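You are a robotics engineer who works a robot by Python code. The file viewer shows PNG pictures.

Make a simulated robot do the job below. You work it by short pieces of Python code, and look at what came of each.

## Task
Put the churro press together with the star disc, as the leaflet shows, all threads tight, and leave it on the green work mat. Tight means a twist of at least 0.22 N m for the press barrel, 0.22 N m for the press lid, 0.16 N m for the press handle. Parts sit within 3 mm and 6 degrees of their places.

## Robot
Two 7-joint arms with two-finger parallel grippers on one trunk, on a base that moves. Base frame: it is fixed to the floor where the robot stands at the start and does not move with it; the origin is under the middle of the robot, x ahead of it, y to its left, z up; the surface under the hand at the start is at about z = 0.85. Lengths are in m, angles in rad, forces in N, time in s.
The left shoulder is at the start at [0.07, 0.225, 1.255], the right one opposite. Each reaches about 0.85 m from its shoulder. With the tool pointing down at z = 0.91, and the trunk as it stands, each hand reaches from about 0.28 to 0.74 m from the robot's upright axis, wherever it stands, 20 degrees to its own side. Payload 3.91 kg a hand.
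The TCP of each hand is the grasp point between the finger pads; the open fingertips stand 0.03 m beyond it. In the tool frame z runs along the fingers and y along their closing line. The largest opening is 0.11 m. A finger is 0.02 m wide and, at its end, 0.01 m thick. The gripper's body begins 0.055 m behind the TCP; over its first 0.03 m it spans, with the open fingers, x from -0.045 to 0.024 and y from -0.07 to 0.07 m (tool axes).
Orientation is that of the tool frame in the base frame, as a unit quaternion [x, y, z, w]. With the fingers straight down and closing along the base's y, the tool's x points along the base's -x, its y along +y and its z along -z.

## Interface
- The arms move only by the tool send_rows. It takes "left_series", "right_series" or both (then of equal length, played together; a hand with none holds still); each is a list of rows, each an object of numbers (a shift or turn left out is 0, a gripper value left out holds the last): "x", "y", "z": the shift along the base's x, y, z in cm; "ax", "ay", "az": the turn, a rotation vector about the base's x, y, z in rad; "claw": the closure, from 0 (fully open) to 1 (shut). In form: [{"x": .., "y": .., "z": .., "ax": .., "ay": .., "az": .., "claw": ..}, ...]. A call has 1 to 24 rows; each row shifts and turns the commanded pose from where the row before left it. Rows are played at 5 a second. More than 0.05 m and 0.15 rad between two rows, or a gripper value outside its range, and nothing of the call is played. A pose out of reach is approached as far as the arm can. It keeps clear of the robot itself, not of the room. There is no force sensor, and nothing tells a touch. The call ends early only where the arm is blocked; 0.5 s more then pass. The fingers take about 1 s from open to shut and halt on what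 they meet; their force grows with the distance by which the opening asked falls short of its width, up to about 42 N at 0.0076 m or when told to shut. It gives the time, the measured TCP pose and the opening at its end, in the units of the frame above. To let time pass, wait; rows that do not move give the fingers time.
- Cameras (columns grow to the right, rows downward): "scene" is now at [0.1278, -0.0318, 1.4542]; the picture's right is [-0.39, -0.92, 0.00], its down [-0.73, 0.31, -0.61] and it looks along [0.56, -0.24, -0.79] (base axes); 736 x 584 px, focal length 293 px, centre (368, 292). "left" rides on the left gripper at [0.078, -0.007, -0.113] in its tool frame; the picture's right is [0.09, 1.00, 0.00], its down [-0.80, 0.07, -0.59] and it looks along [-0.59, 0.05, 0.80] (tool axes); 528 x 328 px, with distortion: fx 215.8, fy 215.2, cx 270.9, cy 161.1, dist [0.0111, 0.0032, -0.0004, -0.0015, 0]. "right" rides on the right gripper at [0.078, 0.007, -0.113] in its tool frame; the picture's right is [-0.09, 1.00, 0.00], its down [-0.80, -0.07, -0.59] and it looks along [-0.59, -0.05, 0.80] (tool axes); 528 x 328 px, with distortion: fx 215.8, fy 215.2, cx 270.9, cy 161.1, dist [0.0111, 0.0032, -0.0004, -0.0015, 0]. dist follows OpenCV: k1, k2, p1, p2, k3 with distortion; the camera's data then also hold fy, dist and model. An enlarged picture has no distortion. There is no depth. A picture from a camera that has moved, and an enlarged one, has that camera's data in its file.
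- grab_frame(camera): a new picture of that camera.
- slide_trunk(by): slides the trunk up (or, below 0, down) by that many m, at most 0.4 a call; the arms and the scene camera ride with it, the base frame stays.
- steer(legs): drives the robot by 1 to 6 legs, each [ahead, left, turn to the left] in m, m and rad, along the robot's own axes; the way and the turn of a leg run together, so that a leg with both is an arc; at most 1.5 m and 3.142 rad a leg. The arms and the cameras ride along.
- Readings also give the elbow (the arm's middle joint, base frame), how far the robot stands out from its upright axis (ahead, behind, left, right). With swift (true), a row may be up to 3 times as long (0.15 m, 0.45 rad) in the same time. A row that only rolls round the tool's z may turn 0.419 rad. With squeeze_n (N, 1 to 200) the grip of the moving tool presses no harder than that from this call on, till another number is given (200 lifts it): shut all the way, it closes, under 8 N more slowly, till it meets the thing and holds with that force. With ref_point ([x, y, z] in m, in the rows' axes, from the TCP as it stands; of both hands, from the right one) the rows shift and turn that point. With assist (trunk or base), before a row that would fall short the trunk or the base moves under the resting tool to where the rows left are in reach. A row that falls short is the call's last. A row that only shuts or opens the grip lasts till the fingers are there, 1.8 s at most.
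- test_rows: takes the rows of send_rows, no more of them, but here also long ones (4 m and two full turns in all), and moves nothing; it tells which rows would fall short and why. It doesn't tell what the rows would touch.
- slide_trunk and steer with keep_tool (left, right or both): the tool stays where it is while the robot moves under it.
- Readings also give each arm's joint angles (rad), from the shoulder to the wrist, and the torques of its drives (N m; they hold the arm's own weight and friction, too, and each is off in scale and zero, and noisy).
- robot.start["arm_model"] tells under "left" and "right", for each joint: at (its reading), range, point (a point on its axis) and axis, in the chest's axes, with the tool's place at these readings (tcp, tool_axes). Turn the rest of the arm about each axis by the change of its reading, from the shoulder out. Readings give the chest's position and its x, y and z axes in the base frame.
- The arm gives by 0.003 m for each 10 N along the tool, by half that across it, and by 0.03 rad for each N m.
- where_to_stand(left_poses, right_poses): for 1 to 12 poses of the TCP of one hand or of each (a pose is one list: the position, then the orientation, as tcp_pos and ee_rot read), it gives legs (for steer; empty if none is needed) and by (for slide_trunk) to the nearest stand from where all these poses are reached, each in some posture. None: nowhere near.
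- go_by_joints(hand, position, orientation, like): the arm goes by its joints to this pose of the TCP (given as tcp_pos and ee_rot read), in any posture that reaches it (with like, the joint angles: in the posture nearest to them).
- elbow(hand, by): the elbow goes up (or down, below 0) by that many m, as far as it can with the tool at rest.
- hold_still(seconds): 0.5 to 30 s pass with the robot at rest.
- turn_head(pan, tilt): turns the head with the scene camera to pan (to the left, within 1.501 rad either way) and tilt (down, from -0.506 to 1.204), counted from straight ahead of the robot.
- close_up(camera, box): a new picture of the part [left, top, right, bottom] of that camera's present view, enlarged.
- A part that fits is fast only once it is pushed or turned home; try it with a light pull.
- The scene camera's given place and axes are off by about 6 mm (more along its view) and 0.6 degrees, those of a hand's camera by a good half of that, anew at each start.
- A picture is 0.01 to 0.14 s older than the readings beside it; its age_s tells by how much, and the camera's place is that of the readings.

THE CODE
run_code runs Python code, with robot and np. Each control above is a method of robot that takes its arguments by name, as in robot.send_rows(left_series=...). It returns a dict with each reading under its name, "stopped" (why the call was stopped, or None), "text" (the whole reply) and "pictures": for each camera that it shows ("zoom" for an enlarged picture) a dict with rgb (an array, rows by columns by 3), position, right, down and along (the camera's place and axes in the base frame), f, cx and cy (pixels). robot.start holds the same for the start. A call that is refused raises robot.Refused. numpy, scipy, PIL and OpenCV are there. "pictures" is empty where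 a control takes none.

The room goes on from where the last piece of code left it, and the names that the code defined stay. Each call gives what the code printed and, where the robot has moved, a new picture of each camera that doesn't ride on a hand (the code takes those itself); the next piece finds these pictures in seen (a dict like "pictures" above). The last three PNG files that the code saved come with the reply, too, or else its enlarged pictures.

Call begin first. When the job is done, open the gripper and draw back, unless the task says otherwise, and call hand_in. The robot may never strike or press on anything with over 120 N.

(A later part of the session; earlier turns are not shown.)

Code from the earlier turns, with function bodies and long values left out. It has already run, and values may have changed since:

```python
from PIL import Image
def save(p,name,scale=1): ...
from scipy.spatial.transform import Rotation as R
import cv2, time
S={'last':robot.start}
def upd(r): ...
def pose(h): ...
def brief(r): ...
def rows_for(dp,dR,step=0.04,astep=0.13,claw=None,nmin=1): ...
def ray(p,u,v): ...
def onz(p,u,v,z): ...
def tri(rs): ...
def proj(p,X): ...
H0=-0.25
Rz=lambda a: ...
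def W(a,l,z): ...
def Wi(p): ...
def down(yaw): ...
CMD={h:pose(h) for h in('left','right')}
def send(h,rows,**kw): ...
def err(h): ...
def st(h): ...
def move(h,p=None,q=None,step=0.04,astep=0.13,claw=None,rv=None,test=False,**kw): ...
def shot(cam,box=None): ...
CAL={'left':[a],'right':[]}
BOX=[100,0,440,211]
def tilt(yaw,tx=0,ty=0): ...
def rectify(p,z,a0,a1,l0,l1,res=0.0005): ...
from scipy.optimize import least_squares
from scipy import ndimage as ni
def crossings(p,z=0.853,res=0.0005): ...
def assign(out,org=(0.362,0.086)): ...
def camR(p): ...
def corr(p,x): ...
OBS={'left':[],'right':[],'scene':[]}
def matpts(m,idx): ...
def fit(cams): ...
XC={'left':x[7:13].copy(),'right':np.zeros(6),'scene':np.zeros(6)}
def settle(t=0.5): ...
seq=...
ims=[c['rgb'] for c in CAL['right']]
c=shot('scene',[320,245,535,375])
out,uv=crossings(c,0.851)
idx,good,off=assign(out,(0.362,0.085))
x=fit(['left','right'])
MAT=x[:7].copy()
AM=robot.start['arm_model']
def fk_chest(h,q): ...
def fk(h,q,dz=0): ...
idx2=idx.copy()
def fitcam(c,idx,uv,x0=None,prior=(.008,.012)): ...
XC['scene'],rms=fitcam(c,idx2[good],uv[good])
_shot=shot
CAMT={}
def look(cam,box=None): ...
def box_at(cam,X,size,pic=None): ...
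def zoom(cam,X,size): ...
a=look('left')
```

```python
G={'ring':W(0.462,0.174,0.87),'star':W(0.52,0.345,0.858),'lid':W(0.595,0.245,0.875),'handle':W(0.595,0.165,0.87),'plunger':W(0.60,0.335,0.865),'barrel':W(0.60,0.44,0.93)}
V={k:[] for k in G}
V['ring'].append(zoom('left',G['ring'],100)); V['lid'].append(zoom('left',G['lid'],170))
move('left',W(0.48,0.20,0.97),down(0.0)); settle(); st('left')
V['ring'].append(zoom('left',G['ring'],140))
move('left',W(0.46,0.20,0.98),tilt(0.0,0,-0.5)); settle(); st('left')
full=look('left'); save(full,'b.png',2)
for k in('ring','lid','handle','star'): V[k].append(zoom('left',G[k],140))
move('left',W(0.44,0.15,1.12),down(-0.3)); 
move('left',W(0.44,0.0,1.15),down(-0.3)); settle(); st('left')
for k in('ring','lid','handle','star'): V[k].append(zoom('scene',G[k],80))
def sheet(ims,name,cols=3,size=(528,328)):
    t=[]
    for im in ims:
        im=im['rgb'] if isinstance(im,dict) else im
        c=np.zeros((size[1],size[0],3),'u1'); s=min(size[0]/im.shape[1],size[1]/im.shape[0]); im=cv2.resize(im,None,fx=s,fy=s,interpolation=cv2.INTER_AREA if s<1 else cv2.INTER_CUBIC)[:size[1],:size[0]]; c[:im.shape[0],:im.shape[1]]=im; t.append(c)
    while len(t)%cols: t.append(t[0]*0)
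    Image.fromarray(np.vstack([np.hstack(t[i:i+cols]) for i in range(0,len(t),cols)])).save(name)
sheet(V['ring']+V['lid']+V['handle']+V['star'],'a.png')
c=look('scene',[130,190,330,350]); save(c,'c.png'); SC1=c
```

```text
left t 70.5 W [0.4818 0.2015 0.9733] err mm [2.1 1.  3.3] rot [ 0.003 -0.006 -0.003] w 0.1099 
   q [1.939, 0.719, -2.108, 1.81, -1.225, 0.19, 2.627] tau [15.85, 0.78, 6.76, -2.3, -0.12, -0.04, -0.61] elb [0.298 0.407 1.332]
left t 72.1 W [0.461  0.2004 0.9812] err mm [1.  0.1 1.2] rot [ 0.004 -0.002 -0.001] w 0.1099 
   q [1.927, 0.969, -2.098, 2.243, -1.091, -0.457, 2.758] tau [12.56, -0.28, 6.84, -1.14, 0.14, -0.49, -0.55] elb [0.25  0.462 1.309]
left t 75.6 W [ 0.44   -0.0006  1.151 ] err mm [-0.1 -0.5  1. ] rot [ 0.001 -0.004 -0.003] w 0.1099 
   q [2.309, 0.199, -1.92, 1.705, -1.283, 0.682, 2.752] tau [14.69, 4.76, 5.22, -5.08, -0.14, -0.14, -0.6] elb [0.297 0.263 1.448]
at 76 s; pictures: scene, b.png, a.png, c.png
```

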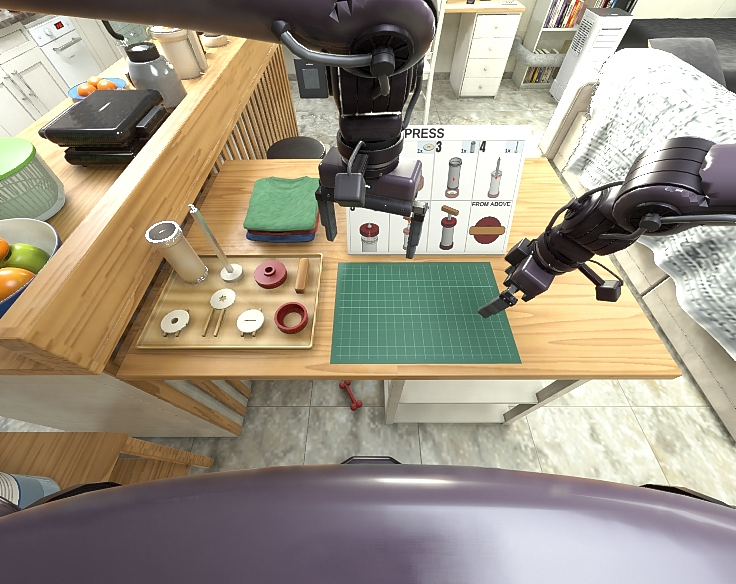

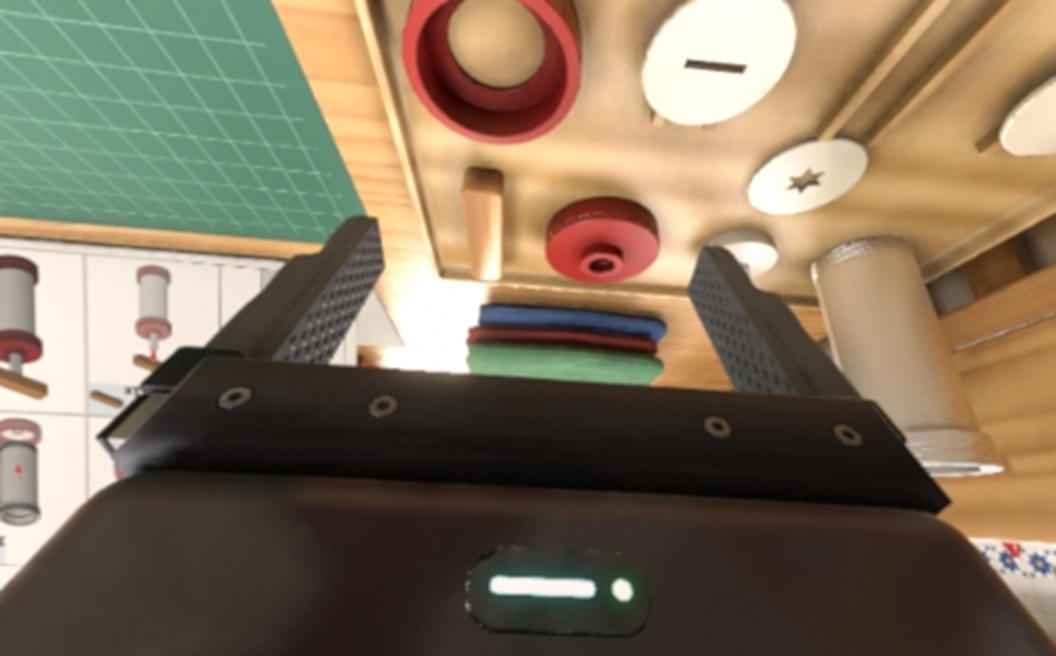

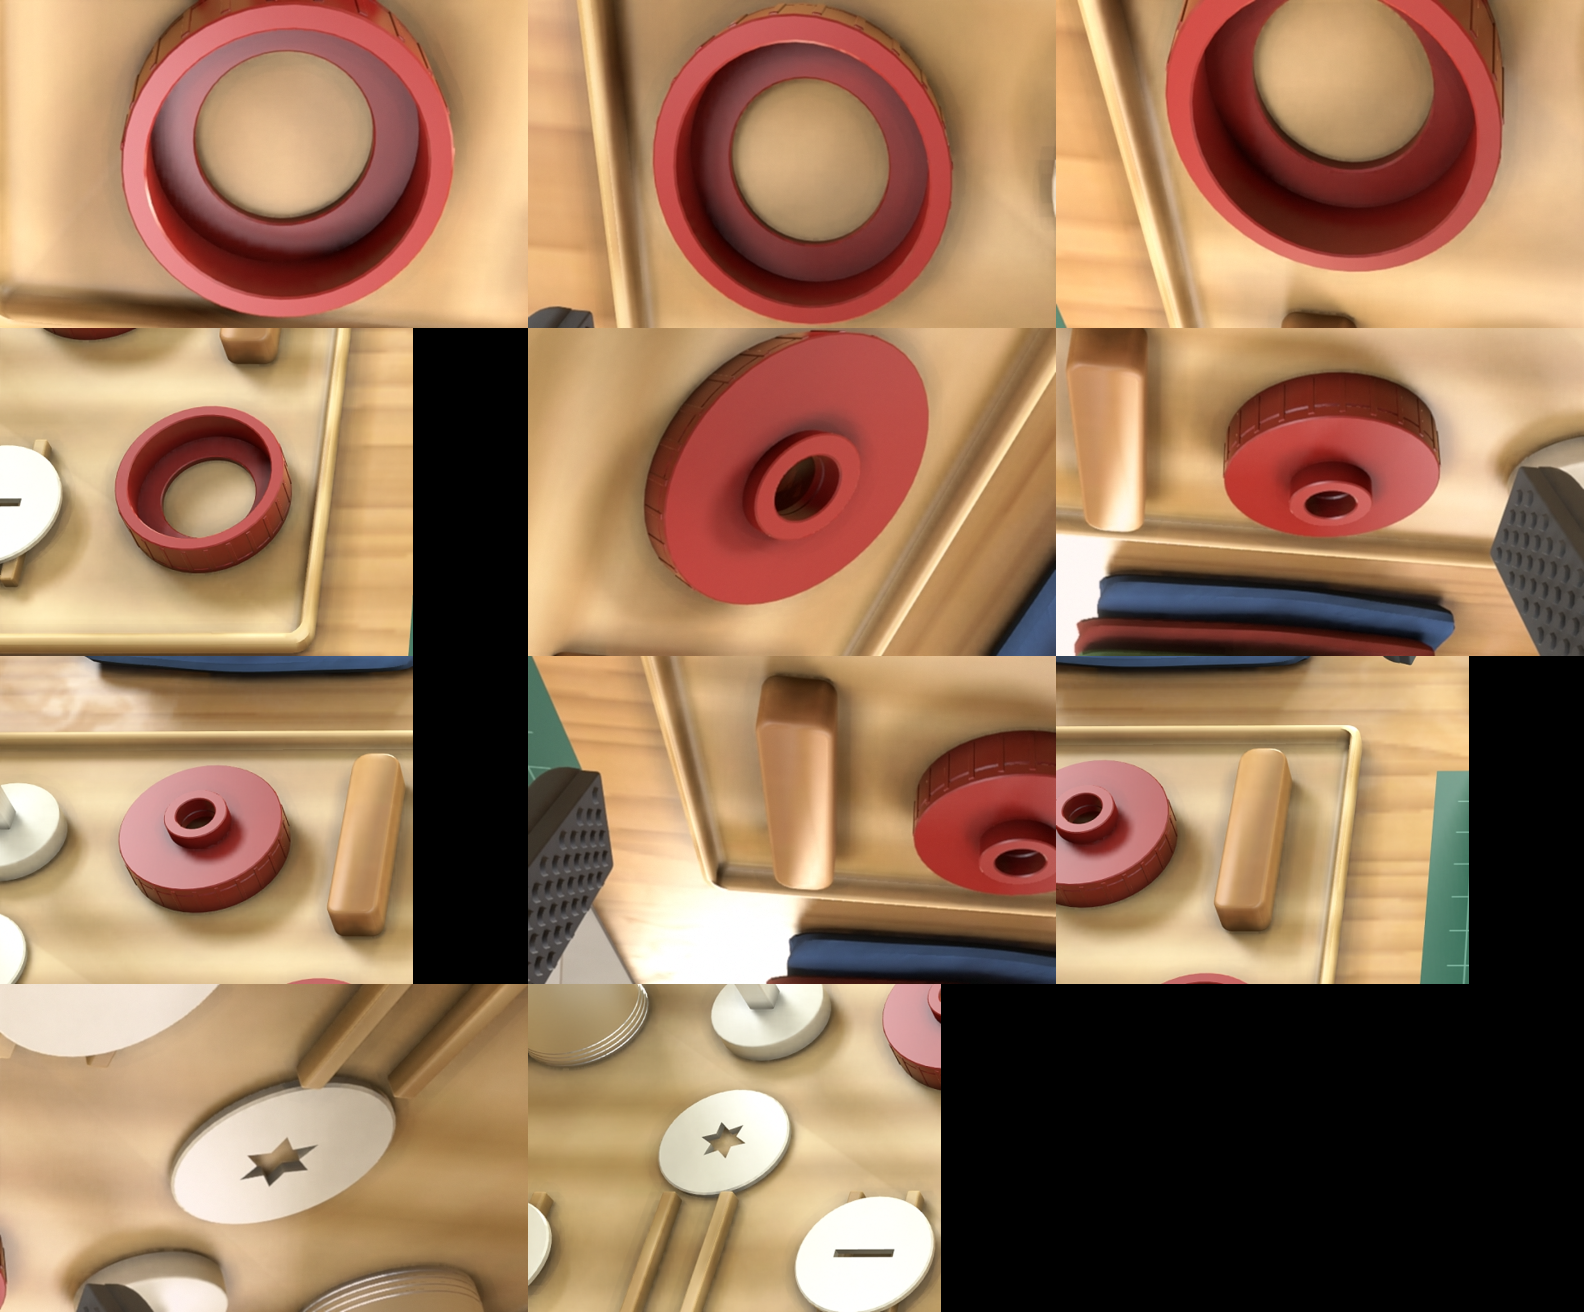

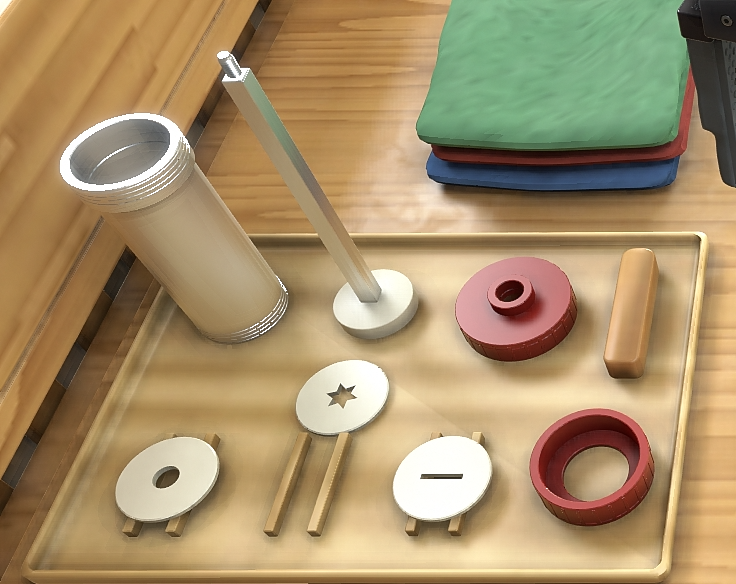

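```python
def circ(c,n=72,a0=0,a1=2*np.pi):
    t=np.linspace(a0,a1,n,endpoint=False)
    return W(c[0],c[1],c[2])+c[3]*np.c_[np.cos(t+H0),np.sin(t+H0),0*t]
def fit_pts(obs,c0,fix={}):
    # obs: list of (pic,[(u,v)...]); c=(a,l,z,r)
    free=[i for i in range(4) if i not in fix]
    def full(x):
        c=np.array(c0,float); c[free]=x
        for k,v in fix.items(): c[k]=v
        return c
    RS=[[ray(p,*uv) for uv in uvs] for p,uvs in obs]
    O=np.array([r[0] for rs in RS for r in rs]); D=np.array([r[1] for rs in RS for r in rs])
    def res(x):
        c=full(x); P=O+D*((c[2]-O[:,2])/D[:,2])[:,None]
        return (np.linalg.norm((P-W(*c[:3]))[:,:2],axis=1)-c[3])*1000
    s=least_squares(res,np.array(c0,float)[free],loss='cauchy',f_scale=0.3,x_scale=0.001)
    return full(s.x),np.median(np.abs(s.fun))
def edges(p,c,win=0.0015,a0=0,a1=2*np.pi,n=90,minstr=4):
    P=circ(c,n,a0,a1); C=W(*c[:3]); N=(P-C)/c[3]
    ts=np.linspace(-win,win,41); im=cv2.GaussianBlur(p['rgb'].astype('f4'),(0,0),0.8)
    uv=proj(p,(P[:,None]+N[:,None]*ts[None,:,None]).reshape(-1,3)).reshape(n,41,2).astype('f4')
    pr=cv2.remap(im,uv[...,0].copy(),uv[...,1].copy(),cv2.INTER_LINEAR)
    H,Wd=im.shape[:2]; out=[]
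    for i in range(n):
        if uv[i].min()<2 or uv[i,:,0].max()>Wd-3 or uv[i,:,1].max()>H-3: continue
        px=np.linalg.norm(uv[i,1]-uv[i,0])
        g=np.linalg.norm(ni.gaussian_filter1d(pr[i],1.5,axis=0,order=1,mode='nearest'),axis=1)/px
        k=np.argmax(g)
        if 1<k<39 and g[k]>minstr: out.append(uv[i,k])
    return out
def fitc(pics,c0,wins=(0.002,0.001),fix={},**kw):
    c=np.array(c0,float)
    for w in wins:
        obs=[(p,edges(p,c,w,**kw)) for p in pics]
        c,e=fit_pts(obs,c,fix)
    print('circle',c.round(4),'med',round(e,3),'n',[len(o[1]) for o in obs]); return c
def draw(p,cs=(),pts=(),col=(0,255,255)):
    im=p['rgb'].copy()
    for c in cs:
        for u,v in proj(p,circ(c,60)): cv2.circle(im,(int(round(u*16)),int(round(v*16))),12,col,-1,cv2.LINE_AA,4)
    for X in pts:
        u,v=proj(p,X)[0]; cv2.drawMarker(im,(int(round(u)),int(round(v))),(0,0,255),cv2.MARKER_CROSS,14,1)
    return im
k=736/413
ri,e=fit_pts([(V['ring'][0],[(145,175),(290,28),(428,160),(285,290)]),(V['ring'][1],[(147,160),(275,40),(400,175),(275,305)]),(V['ring'][3],[(127*k,(492-328)*k),(205*k,(417-328)*k),(273*k,(465-328)*k),(190*k,(537-328)*k)])],[0.46,0.17,0.875,0.028]); print(ri,e)
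ri=fitc(V['ring'],ri)
ro=fitc(V['ring'],ri+[0,0,0,0.005],fix={2:ri[2]})
rh=fitc(V['ring'],[ri[0],ri[1],ri[2]-0.018,0.019],wins=(0.003,0.0015,0.001))
lt,e=fit_pts([(V['lid'][0],[(246,165),(305,125),(270,191),(310,150)]),(V['lid'][1],[(250,175),(297,172),(273,163),(273,187)]),(V['lid'][2],[(177*k,(815-656)*k),(216*k,(808-656)*k),(197*k,(797-656)*k),(195*k,(826-656)*k)])],[0.59,0.245,0.885,0.009]); print(lt,e)
lt=fitc(V['lid'],lt,wins=(0.001,0.0007))
lo=fitc(V['lid'],[lt[0],lt[1],lt[2]-0.01,0.036],wins=(0.003,0.002,0.001))
sd_=fitc(V['star'],[0.52,0.345,0.858,0.027],wins=(0.008,0.005,0.002,0.001))
sheet([draw(p,[ri,ro,rh]) for p in V['ring']]+[draw(p,[lt,lo]) for p in V['lid']]+[draw(p,[sd_]) for p in V['star']],'a.png')
```

```text
[0.4661 0.1773 0.8773 0.0306] 0.22754006886201336
circle [0.466  0.1772 0.8765 0.0306] med 0.261 n [48, 90, 76, 89]
circle [0.4657 0.1775 0.8765 0.0358] med 0.25 n [48, 84, 70, 90]
circle [0.4655 0.1776 0.8561 0.0203] med 0.249 n [61, 90, 70, 75]
[0.5929 0.2479 0.8824 0.0093] 0.1820328125744057
circle [0.5935 0.2489 0.8817 0.0094] med 0.265 n [55, 90, 90]
circle [0.5934 0.2488 0.8729 0.0386] med 0.206 n [53, 90, 89]
circle [0.5252 0.3528 0.8571 0.0296] med 0.145 n [89, 90]
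at 76 s; pictures: a.png
```

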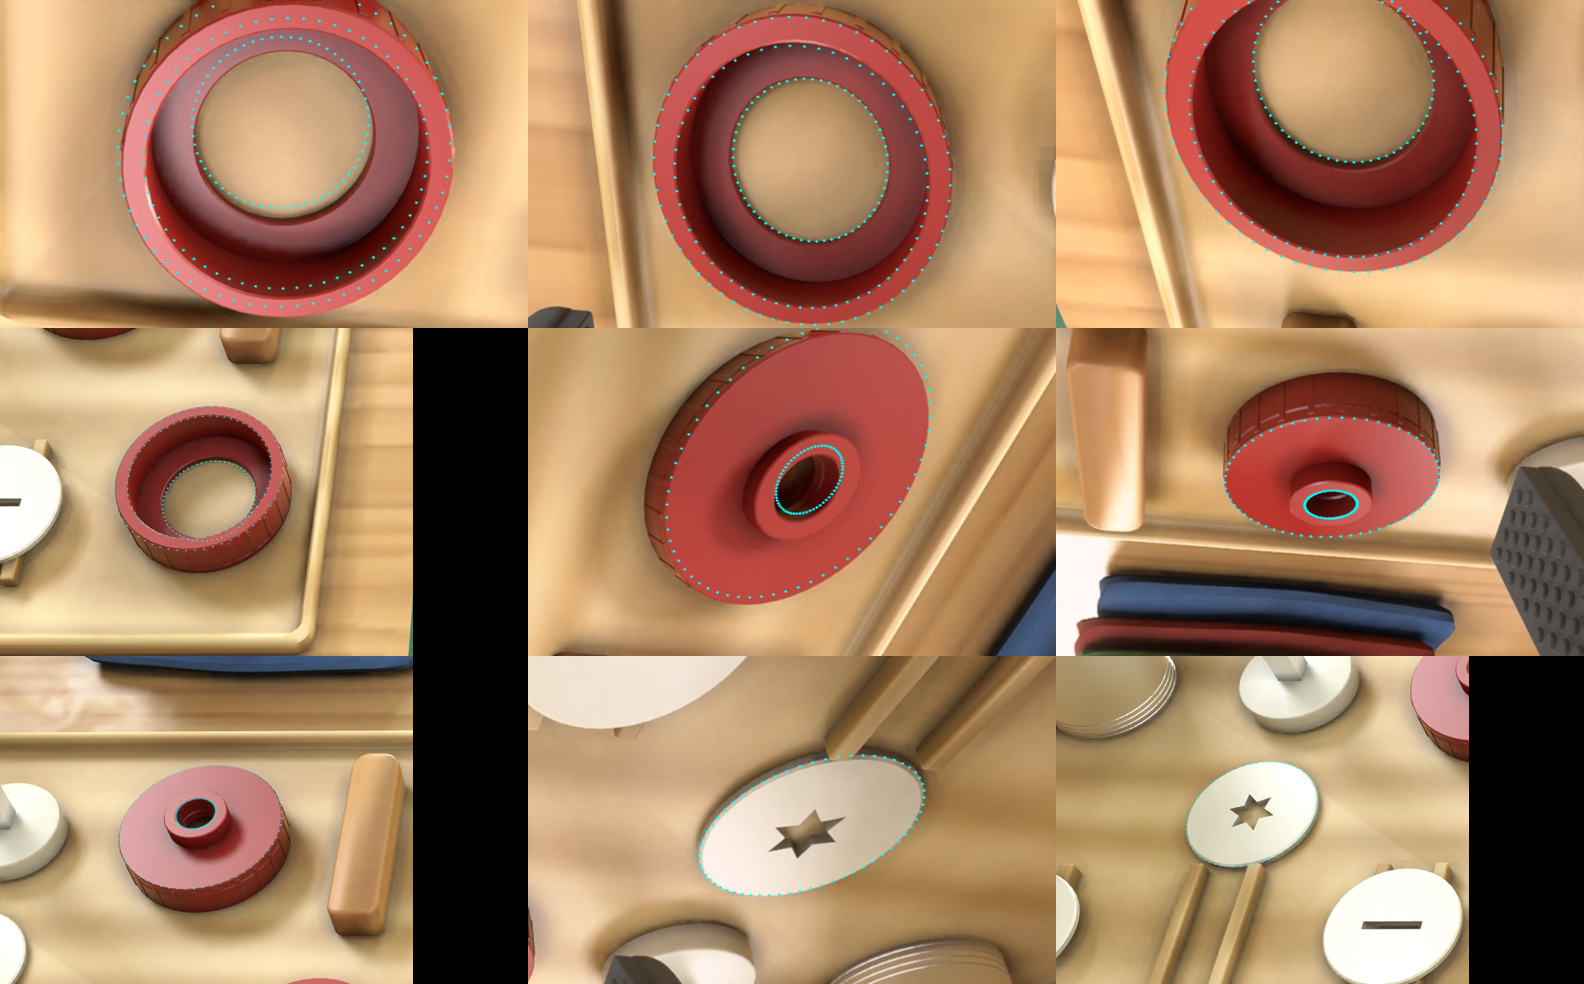

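```python
V['barrel']=[zoom('scene',W(0.60,0.44,0.94),100)]; V['plunger']=[zoom('scene',W(0.60,0.34,0.97),130)]
g1=look('scene',[470,170,640,340]); 
move('left',W(0.50,0.30,1.15),down(0.0)); settle(); st('left')
f=look('left'); save(f,'b.png',2)
move('left',W(0.46,0.32,1.12),tilt(0.0,0,-0.6)); settle(); st('left')
f2=look('left'); save(f2,'c.png',2)
V['barrel'].append(zoom('left',W(0.60,0.44,0.94),200)); V['plunger'].append(zoom('left',W(0.60,0.34,0.97),260))
g2=look('scene',[60,60,330,300])
sheet([g1,g2]+V['barrel']+V['plunger'],'a.png',cols=2,size=(736,584))
```

```text
left t 78.3 W [0.5002 0.301  1.1522] err mm [0.4 0.9 2.2] rot [ 0.004 -0.    -0.003] w 0.1099 
   q [2.529, 0.712, -2.45, 1.662, -1.368, 0.648, 2.278] tau [14.04, -3.51, 5.61, -5.41, -0.09, -0.11, -0.55] elb [0.222 0.411 1.439]
left t 80.9 W [0.4604 0.3217 1.122 ] err mm [0.8 1.6 2. ] rot [ 0.001 -0.002  0.001] w 0.1099 
   q [2.618, 1.452, -2.285, 2.283, -1.332, -0.141, 2.37] tau [8.55, -6.88, 7.09, -2.84, 0.61, -0.51, -0.53] elb [0.111 0.519 1.29 ]
at 81 s; pictures: scene, b.png, c.png, a.png
```

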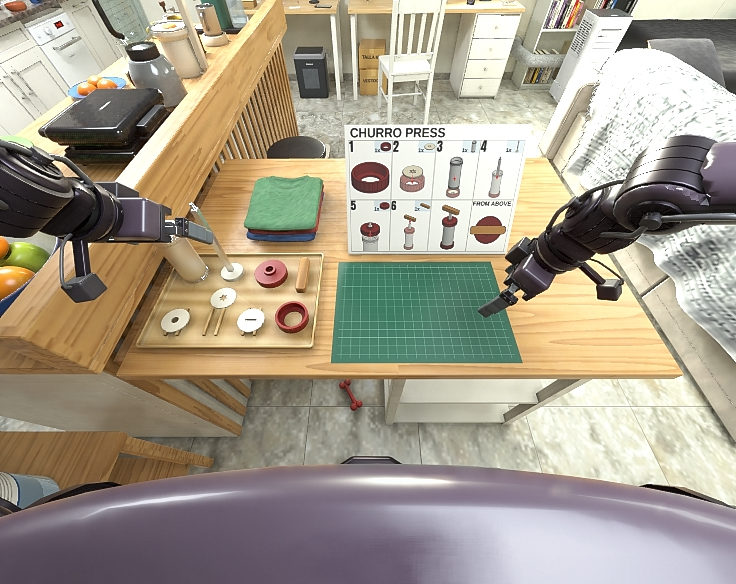

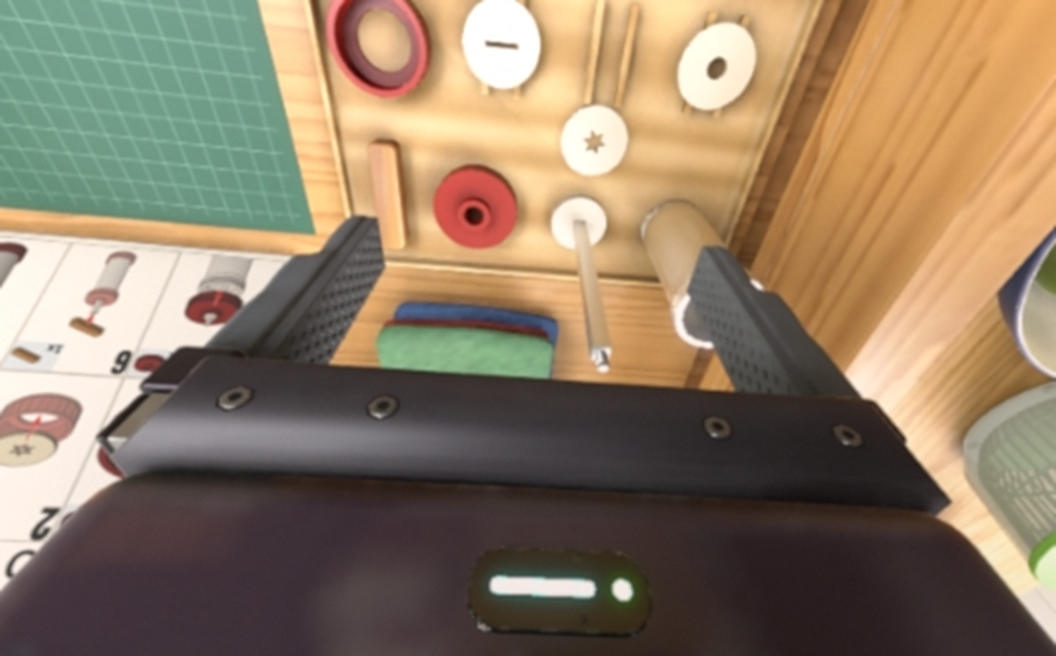

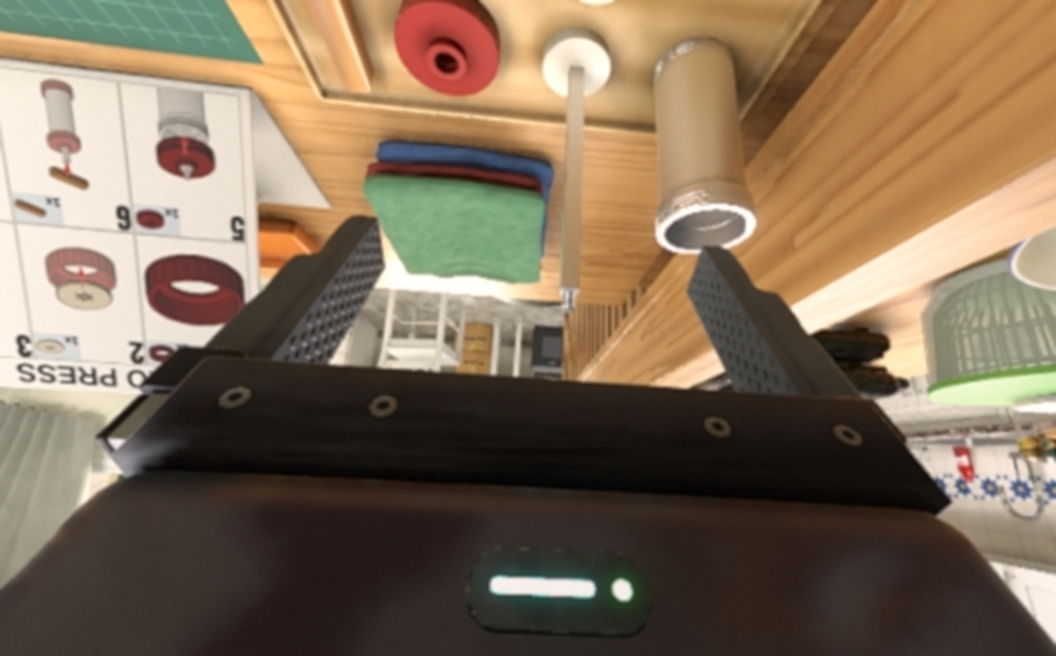

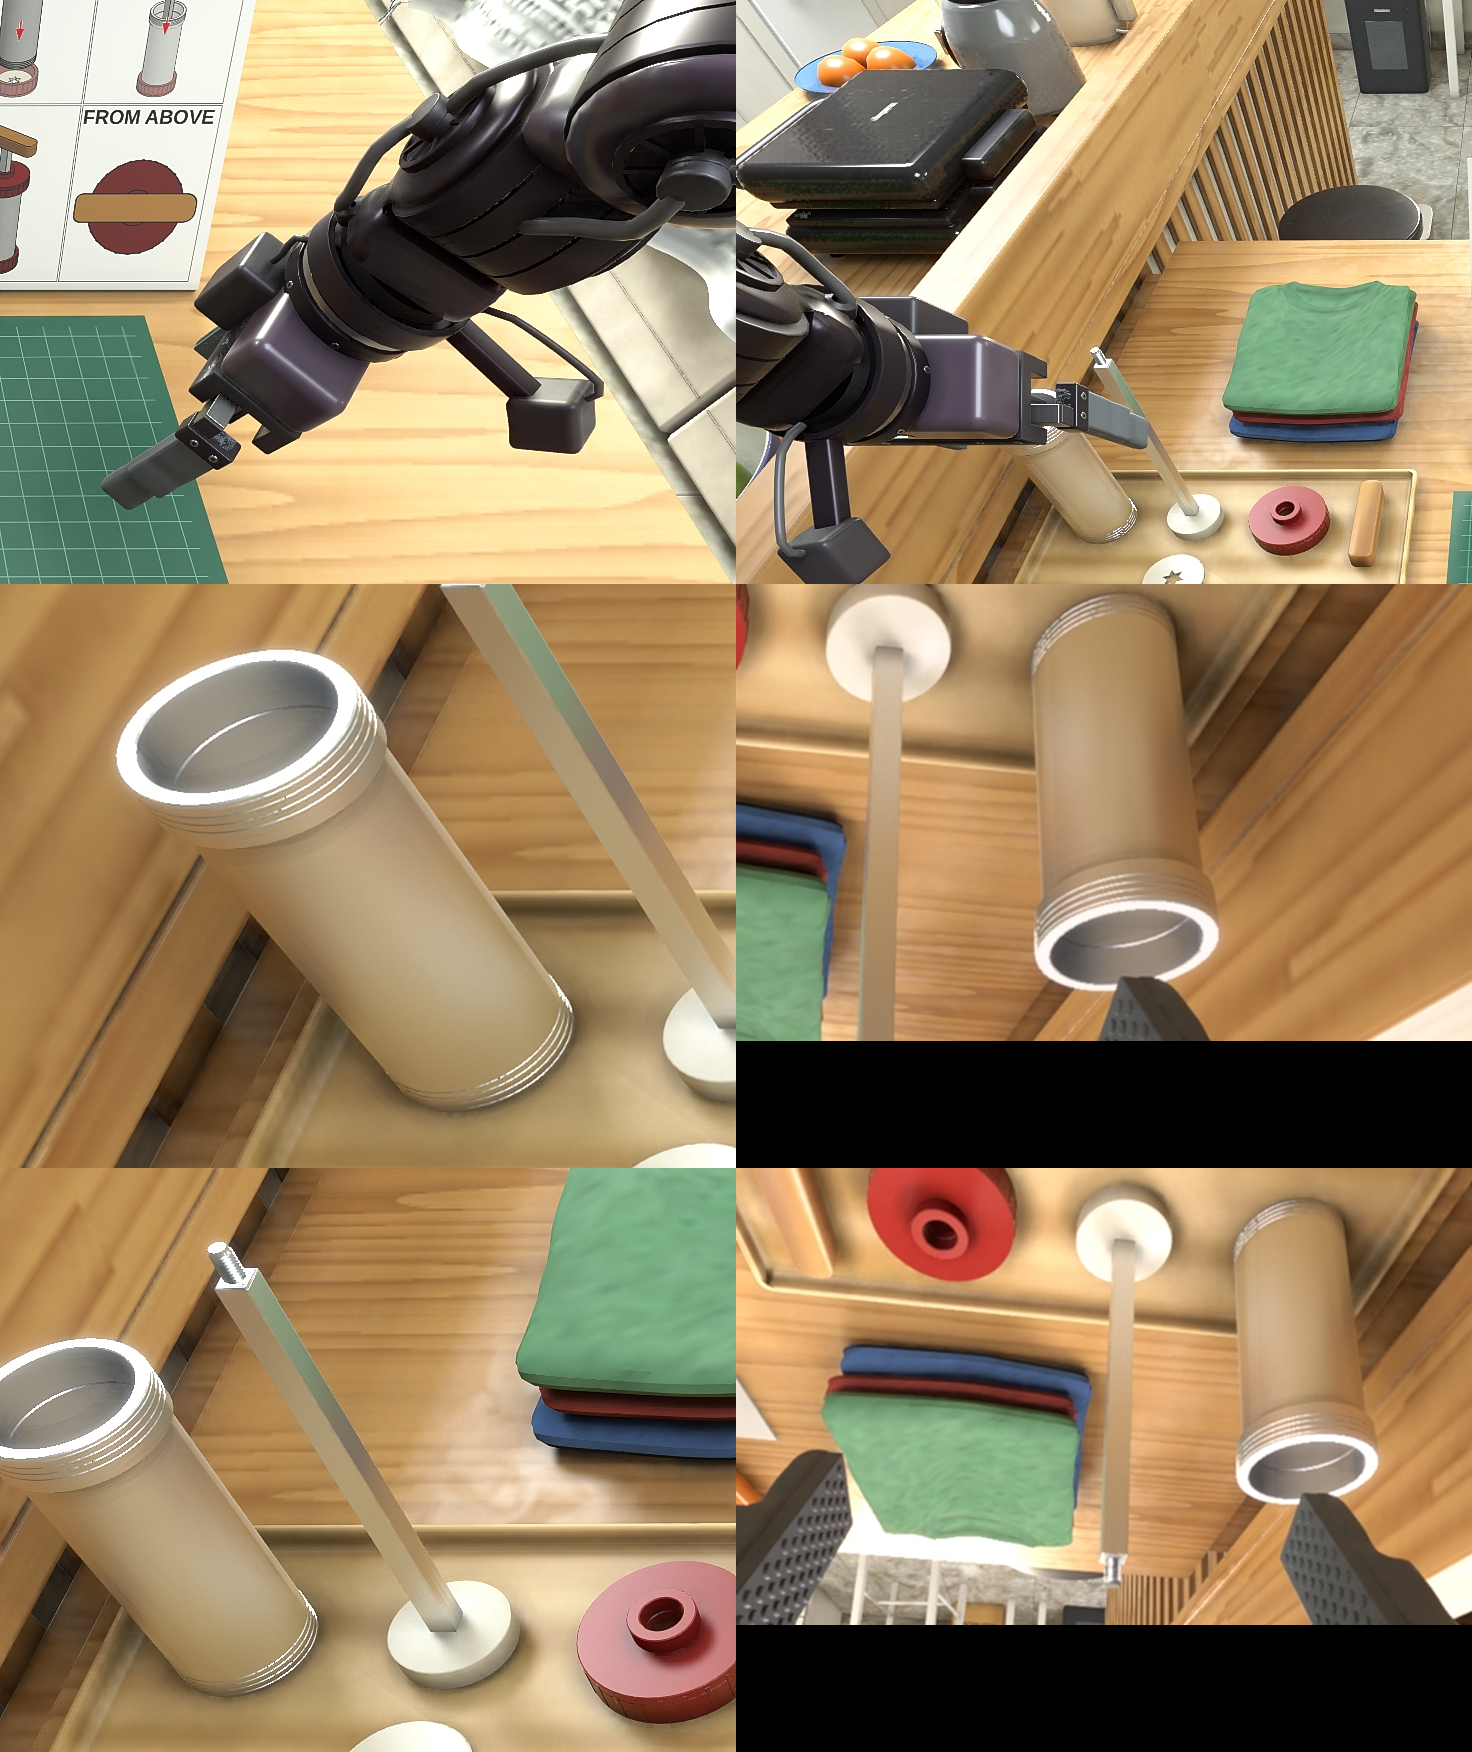

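```python
k2=528/736
def L2(u,v,oy): return ((u-736)*k2,(v-oy)*k2)
bi,e=fit_pts([(V['barrel'][0],[(136,757-584),(338,694-584),(270,662-584),(205,790-584)]),(V['barrel'][1],[L2(1051,958,584),L2(1204,929,584),L2(1125,914,584),L2(1100,977,584)])],[0.6,0.44,1.0,0.027]); print(bi,e)
bi=fitc(V['barrel'],bi,wins=(0.0015,0.001))
bo=fitc(V['barrel'],bi+[0,0,0,0.005],wins=(0.002,0.001),fix={2:bi[2]})
tip,e=tri([ray(V['plunger'][0],217,1249-1168),ray(V['plunger'][1],*L2(1111,1584,1168))]); print('tip',Wi(tip),e)
sh,e=tri([ray(V['plunger'][0],237,1279-1168),ray(V['plunger'][1],*L2(1113,1557,1168))]); print('shoulder',Wi(sh),e)
pl=fitc(V['plunger'],[Wi(tip)[0],Wi(tip)[1],0.865,0.026],wins=(0.004,0.002,0.001))
sheet([draw(p,[bi,bo,[bi[0],bi[1],0.854,0.030]]) for p in V['barrel']]+[draw(p,[pl],[tip,sh]) for p in V['plunger']],'a.png',cols=2,size=(736,584))
sc2=look('scene')
# partition near top right corner in start picture and now
sc0=corr(robot.start['pictures']['scene'],XC['scene'])
for a_,b_ in [((124,385),(47,353)),((80,372),(0,343)),((248,22),(283,0))]:
    X,e=tri([ray(sc0,*a_),ray(sc2,*b_)]); print(Wi(X),e)
save(sc2,'b.png',2); save(sc0,'c.png',2)
```

```text
[0.6006 0.4446 1.0037 0.027 ] 0.7110409521286637
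circle [0.5984 0.4419 1.0054 0.0274] med 0.221 n [90, 86]
circle [0.5984 0.4418 1.0054 0.0326] med 0.265 n [90, 85]
tip [0.5975 0.3472 1.0727] [np.float64(0.0004949254128112439), np.float64(0.0004949254128114502)]
shoulder [0.599  0.3478 1.0588] [np.float64(0.0004205433669505297), np.float64(0.0004205433669506776)]
circle [0.5978 0.3473 0.8694 0.0265] med 0.103 n [81, 84]
[0.3034 0.4659 1.0455] [np.float64(0.00047819128593365673), np.float64(0.00047819128593364177)]
[0.3033 0.4896 1.0887] [np.float64(0.004920044368170571), np.float64(0.004920044368170582)]
[2.7479 0.549  0.9976] [np.float64(0.013112748831400976), np.float64(0.013112748831400688)]
at 81 s; pictures: a.png, b.png, c.png
```

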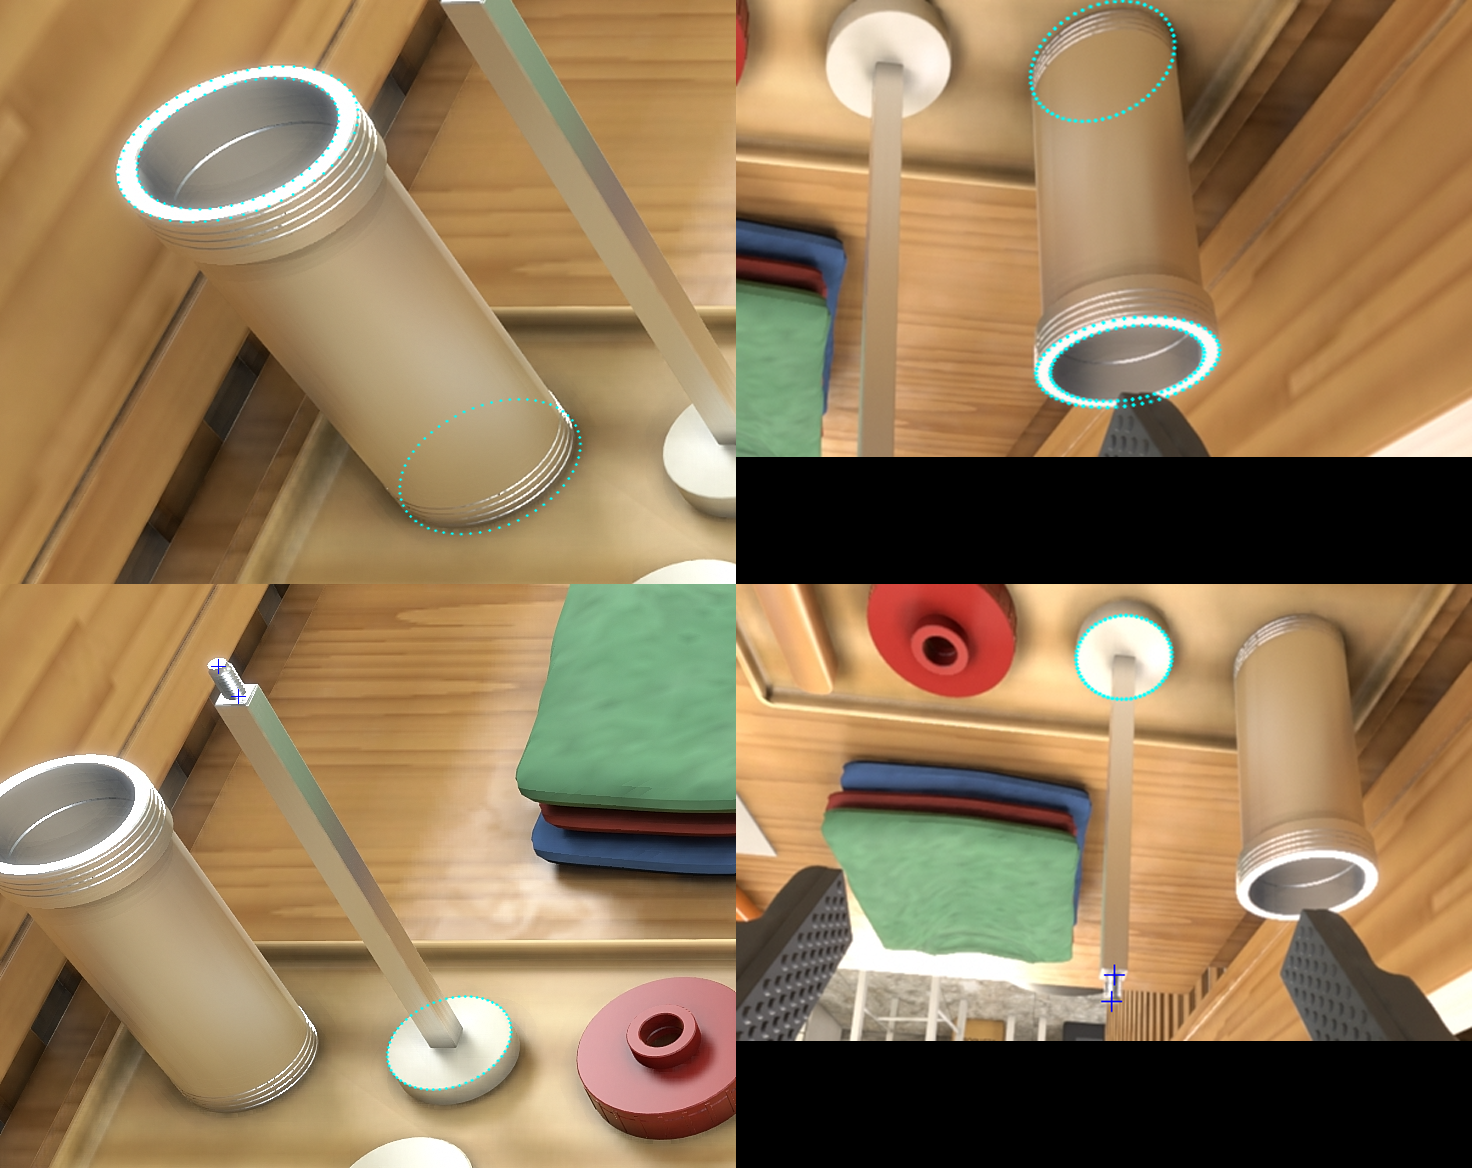

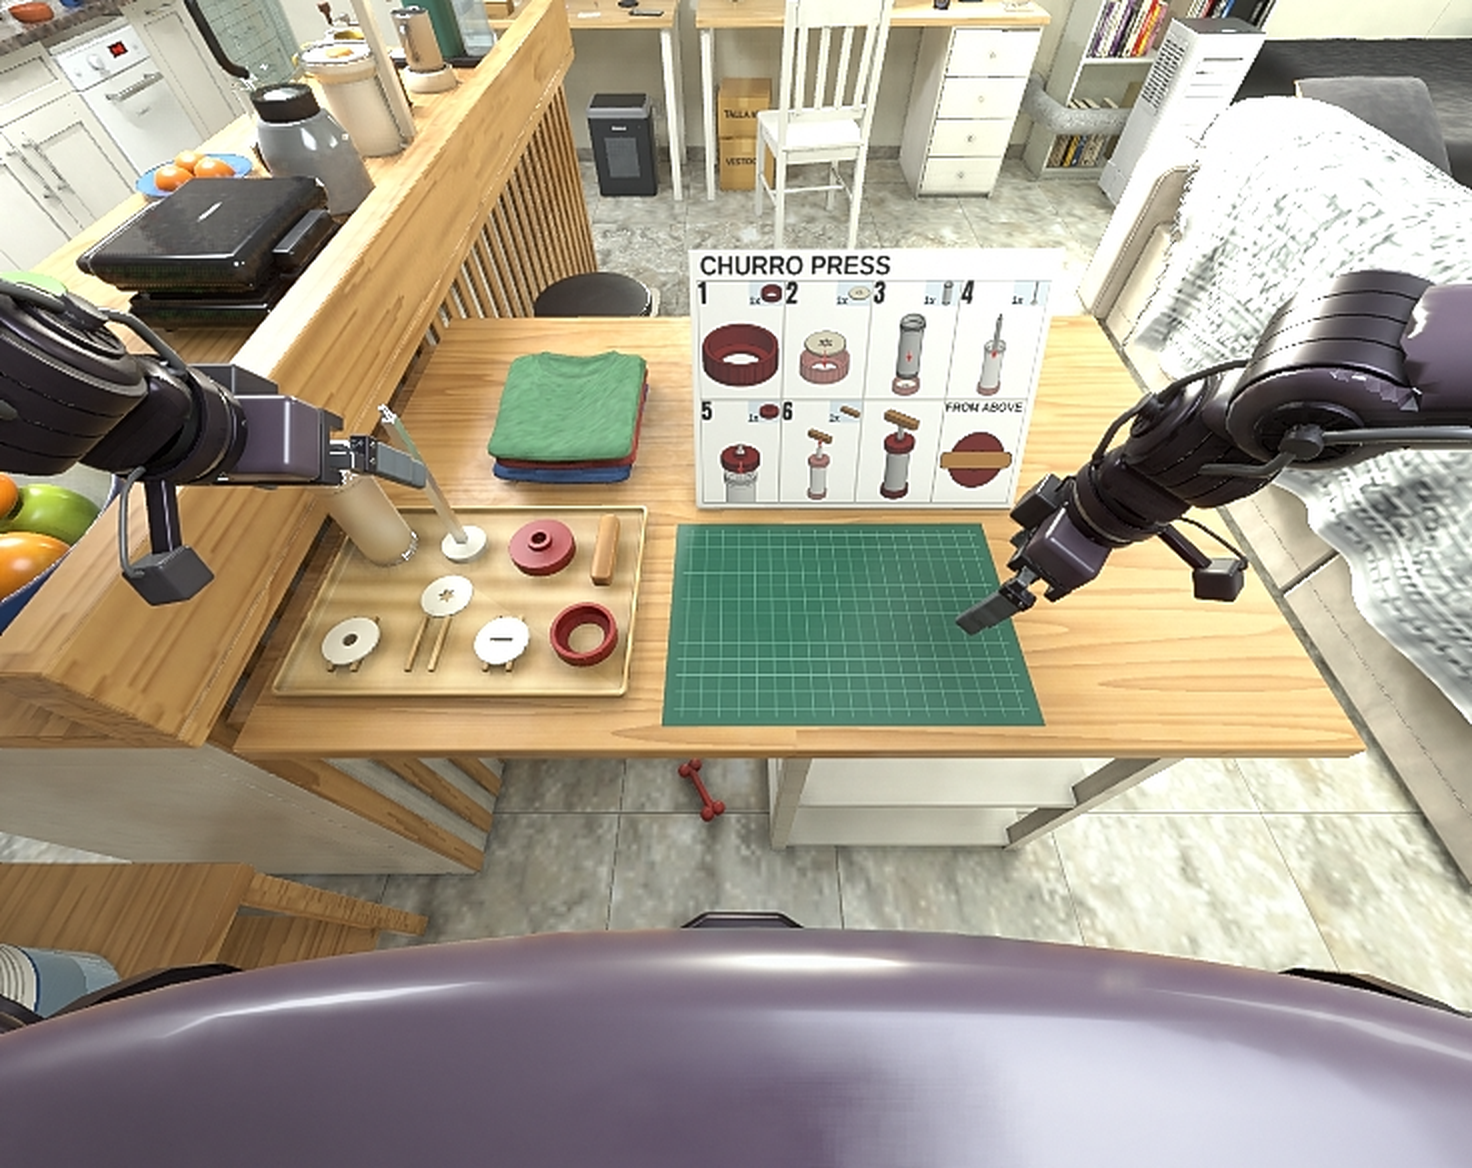

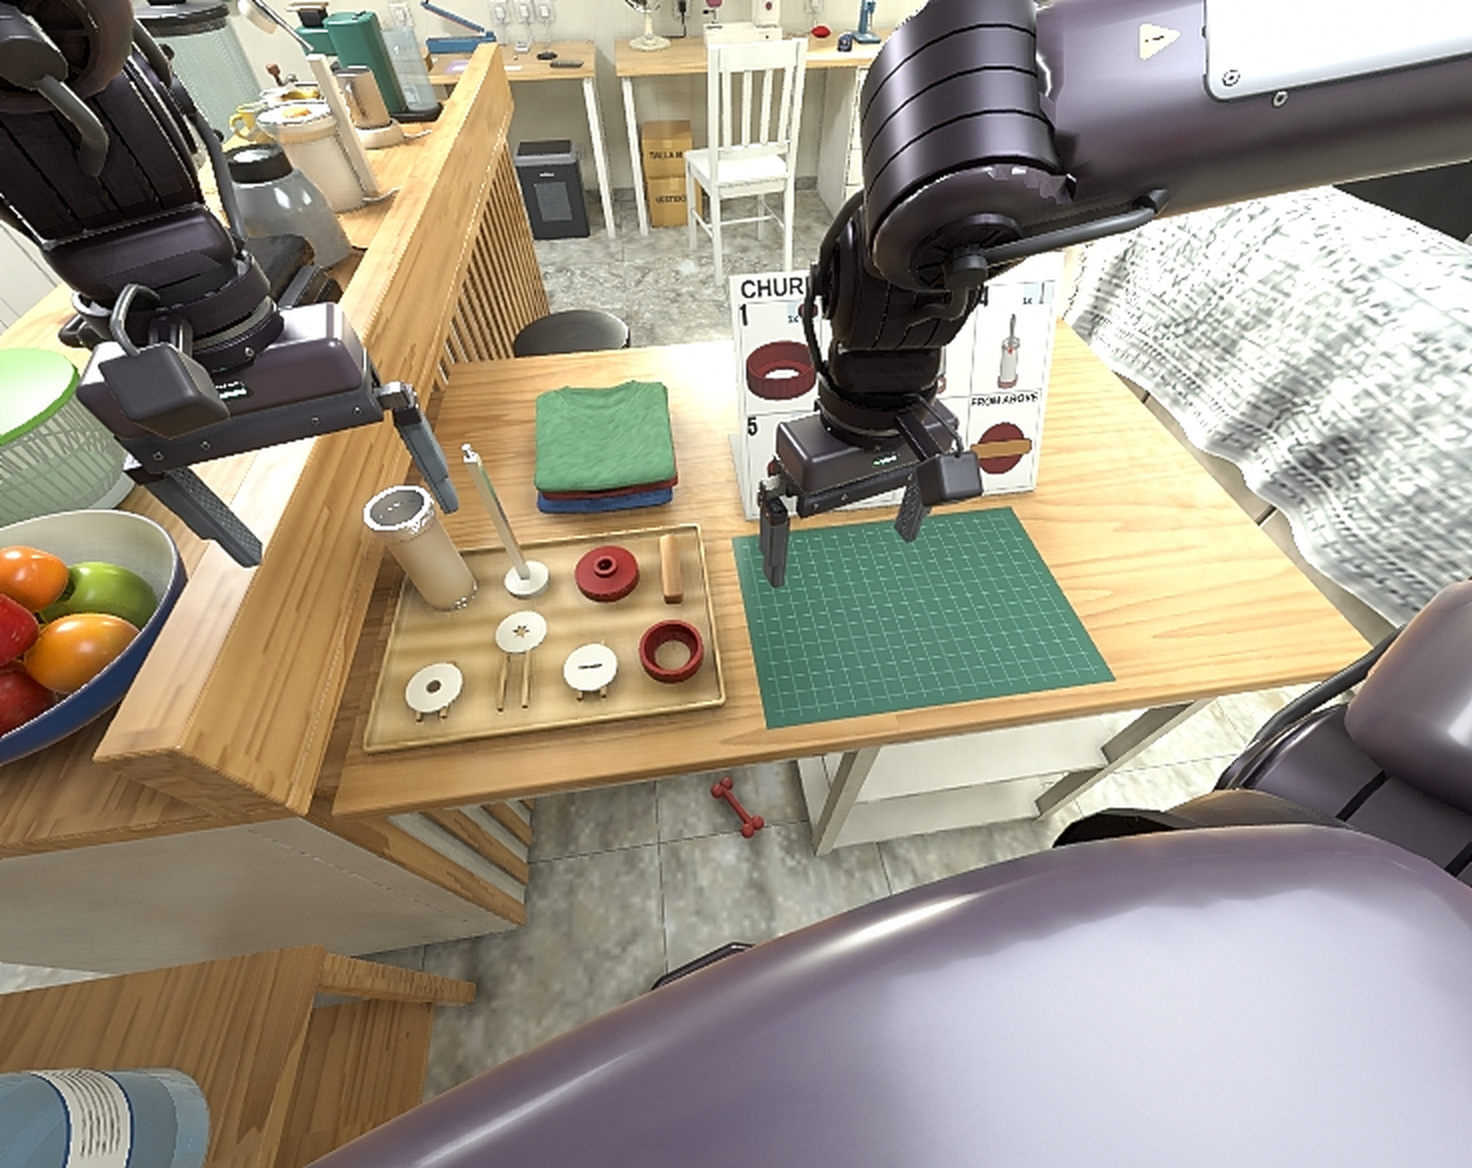

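```python
for a_,b_ in [((90.5,374),(16.5,338)),((151,406),(101.5,374))]:
    X,e=tri([ray(sc0,*a_),ray(sc2,*b_)]); print(Wi(X),e)
def holder(psi,th): return tilt(psi-np.pi,0,np.pi/2-th)
def fastfk(h):
    m=AM[h]; PT=np.array(m['point']); AX=np.array(m['axis']); AX/=np.linalg.norm(AX,axis=1)[:,None]; at=np.array(m['at']); T0=np.array(m['tool_axes']).T; tcp=np.array(m['tcp'])
    Ks=[np.array([[0,-a[2],a[1]],[a[2],0,-a[0]],[-a[1],a[0],0]]) for a in AX]
    def f(q):
        M=np.eye(3);t=np.zeros(3);pts=[]
        for i in range(7):
            pts.append(M@PT[i]+t); d=q[i]-at[i]; Ri=np.eye(3)+np.sin(d)*Ks[i]+(1-np.cos(d))*Ks[i]@Ks[i]
            t=t+M@(PT[i]-Ri@PT[i]); M=M@Ri
        return M@tcp+t,M@T0,np.array(pts)
    return f
FF={h:fastfk(h) for h in AM}
def ik(h,p,Q,q0,dz=0,wm=0.02):
    c=np.array(S['last']['chest position'])+[0,0,dz]; pc=Rz(-H0).apply(p-c); Qc=(Rz(-H0)*Q).as_matrix(); rg=np.array(AM[h]['range']); mid=rg.mean(1); half=(rg[:,1]-rg[:,0])/2
    def res(q):
        pp,M,_=FF[h](q); return np.r_[(pp-pc)*10,(M-Qc).ravel(),wm*((q-mid)/half)**3]
    s=least_squares(res,np.clip(q0,rg[:,0]+1e-3,rg[:,1]-1e-3),bounds=(rg[:,0],rg[:,1]),max_nfev=60)
    pts=FF[h](s.x)[2]+Wi(c)
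    return s.x,np.linalg.norm(s.fun[:12]),np.min(half-np.abs(s.x-mid)),pts
rng=np.random.default_rng(0)
def sols(h,p,Q,n=12,dz=0):
    rg=np.array(AM[h]['range']); out=[]
    for i in range(n):
        s=ik(h,p,Q,rng.uniform(rg[:,0],rg[:,1]),dz)
        if s[1]<0.02 and not any(np.abs(s[0]-o[0]).max()<0.3 for o in out): out.append(s)
    return sorted(out,key=lambda s:-s[2])
for psi in (50,70,90):
  for th,z in ((30,0.875),(0,1.03)):
    for s in sols('right',W(0.47,-0.01,z),holder(np.radians(psi),np.radians(th))):
        print(psi,th,s[0].round(2),'margin',round(s[2],2),'elb',s[3][3].round(2),'wr',s[3][5].round(2))
```

```text
[0.318  0.5024 1.0631] [np.float64(5.613503900601768e-05), np.float64(5.613503900582774e-05)]
[0.339  0.5425 0.8642] [np.float64(0.001878843509206467), np.float64(0.0018788435092065708)]
50 30 [ 0.74  0.86 -1.5   1.9   0.   -0.32 -2.17] margin 0.61 elb [ 0.21 -0.44  1.1 ] wr [ 0.36 -0.14  0.97]
50 30 [ 0.24  0.72 -0.88  1.9  -0.28 -0.35 -2.45] margin 0.55 elb [ 0.14 -0.41  1.03] wr [ 0.36 -0.14  0.97]
50 30 [-0.21 -0.28  0.1   1.84 -0.96 -0.74  3.  ] margin 0.0 elb [ 0.03 -0.14  0.97] wr [ 0.36 -0.14  0.97]
50 0 [ 0.44  0.94 -1.15  2.11  0.26 -0.04 -2.36] margin 0.4 elb [ 0.16 -0.46  1.08] wr [ 0.35 -0.16  1.03]
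70 30 [ 0.88  0.85 -1.53  1.77 -0.24  0.06 -2.23] margin 0.74 elb [ 0.23 -0.44  1.12] wr [ 0.41 -0.16  0.97]
70 0 [ 0.8   1.   -1.39  1.96  0.11  0.34 -2.15] margin 0.56 elb [ 0.2  -0.47  1.13] wr [ 0.41 -0.19  1.03]
90 30 [ 1.1   0.75 -1.69  1.57 -0.4   0.44 -2.33] margin 0.67 elb [ 0.28 -0.41  1.15] wr [ 0.47 -0.17  0.97]
90 0 [ 1.01  0.92 -1.5   1.74 -0.06  0.75 -2.11] margin 0.78 elb [ 0.24 -0.45  1.15] wr [ 0.47 -0.2   1.03]
90 0 [ 1.28  0.89 -1.89  1.73  0.27  0.74 -1.93] margin 0.68 elb [ 0.26 -0.45  1.19] wr [ 0.47 -0.2   1.03]
at 81 s; pictures: none, as the robot has not moved
```

```python
move('left',W(0.44,0.20,1.12),down(-0.5)); move('left',W(0.466,0.1775,0.98),down(-np.pi/2)); 
move('right',W(0.36,-0.35,1.10),tilt(0.9,0,-0.1)); st('right')
PSI=np.radians(70)
tp,tq=W(0.37,-0.30,1.08),holder(PSI,np.radians(30))
s=ik('right',tp,tq,[0.88,0.85,-1.53,1.77,-0.24,0.06,-2.23]); print(s[0],s[1],s[2],s[3][3])
try:
    r=upd(robot.go_by_joints(hand='right',position=list(map(float,tp)),orientation=list(map(float,tq.as_quat())),like=list(map(float,s[0])))); print(r['stopped'])
    CMD['right']=(tp,tq); settle(); st('right'); st('left')
except robot.Refused as e: print('refused',e)
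```

```text
right t 86.9 W [ 0.3602 -0.35    1.1023] err mm [ 0.2 -0.   2.3] rot [-0.002  0.002 -0.007] w 0.1101 
   q [0.101, 2.15, 0.017, 2.243, -1.168, 0.531, 1.454] tau [6.2, 9.76, 6.74, -4.59, 0.1, -0.02, -0.11] elb [ 0.07  -0.475  1.418]
[ 0.7292  2.0097 -1.0989  2.1787 -0.2719  0.8436 -2.0828] 0.00015640320596878605 0.33461008905472944 [ 0.0009 -0.5051  1.3424]
None
right t 91.8 W [ 0.3694 -0.3     1.0791] err mm [-0.6  0.1 -0.9] rot [0.002 0.002 0.001] w 0.1101 
   q [0.689, 2.03, -1.08, 2.187, -0.23, 0.852, -2.073] tau [3.63, 9.89, 7.91, -1.12, 1.22, 0.48, -0.08] elb [-0.002 -0.502  1.351]
left t 91.8 W [0.4673 0.1795 0.9832] err mm [1.8 1.6 3.2] rot [-0.002 -0.004 -0.004] w 0.1099 
   q [2.044, 0.648, -2.21, 1.876, -1.133, 0.25, 1.169] tau [15.07, -0.06, 6.11, -2.67, -0.18, -0.05, -0.6] elb [0.299 0.392 1.354]
at 92 s; pictures: scene
```

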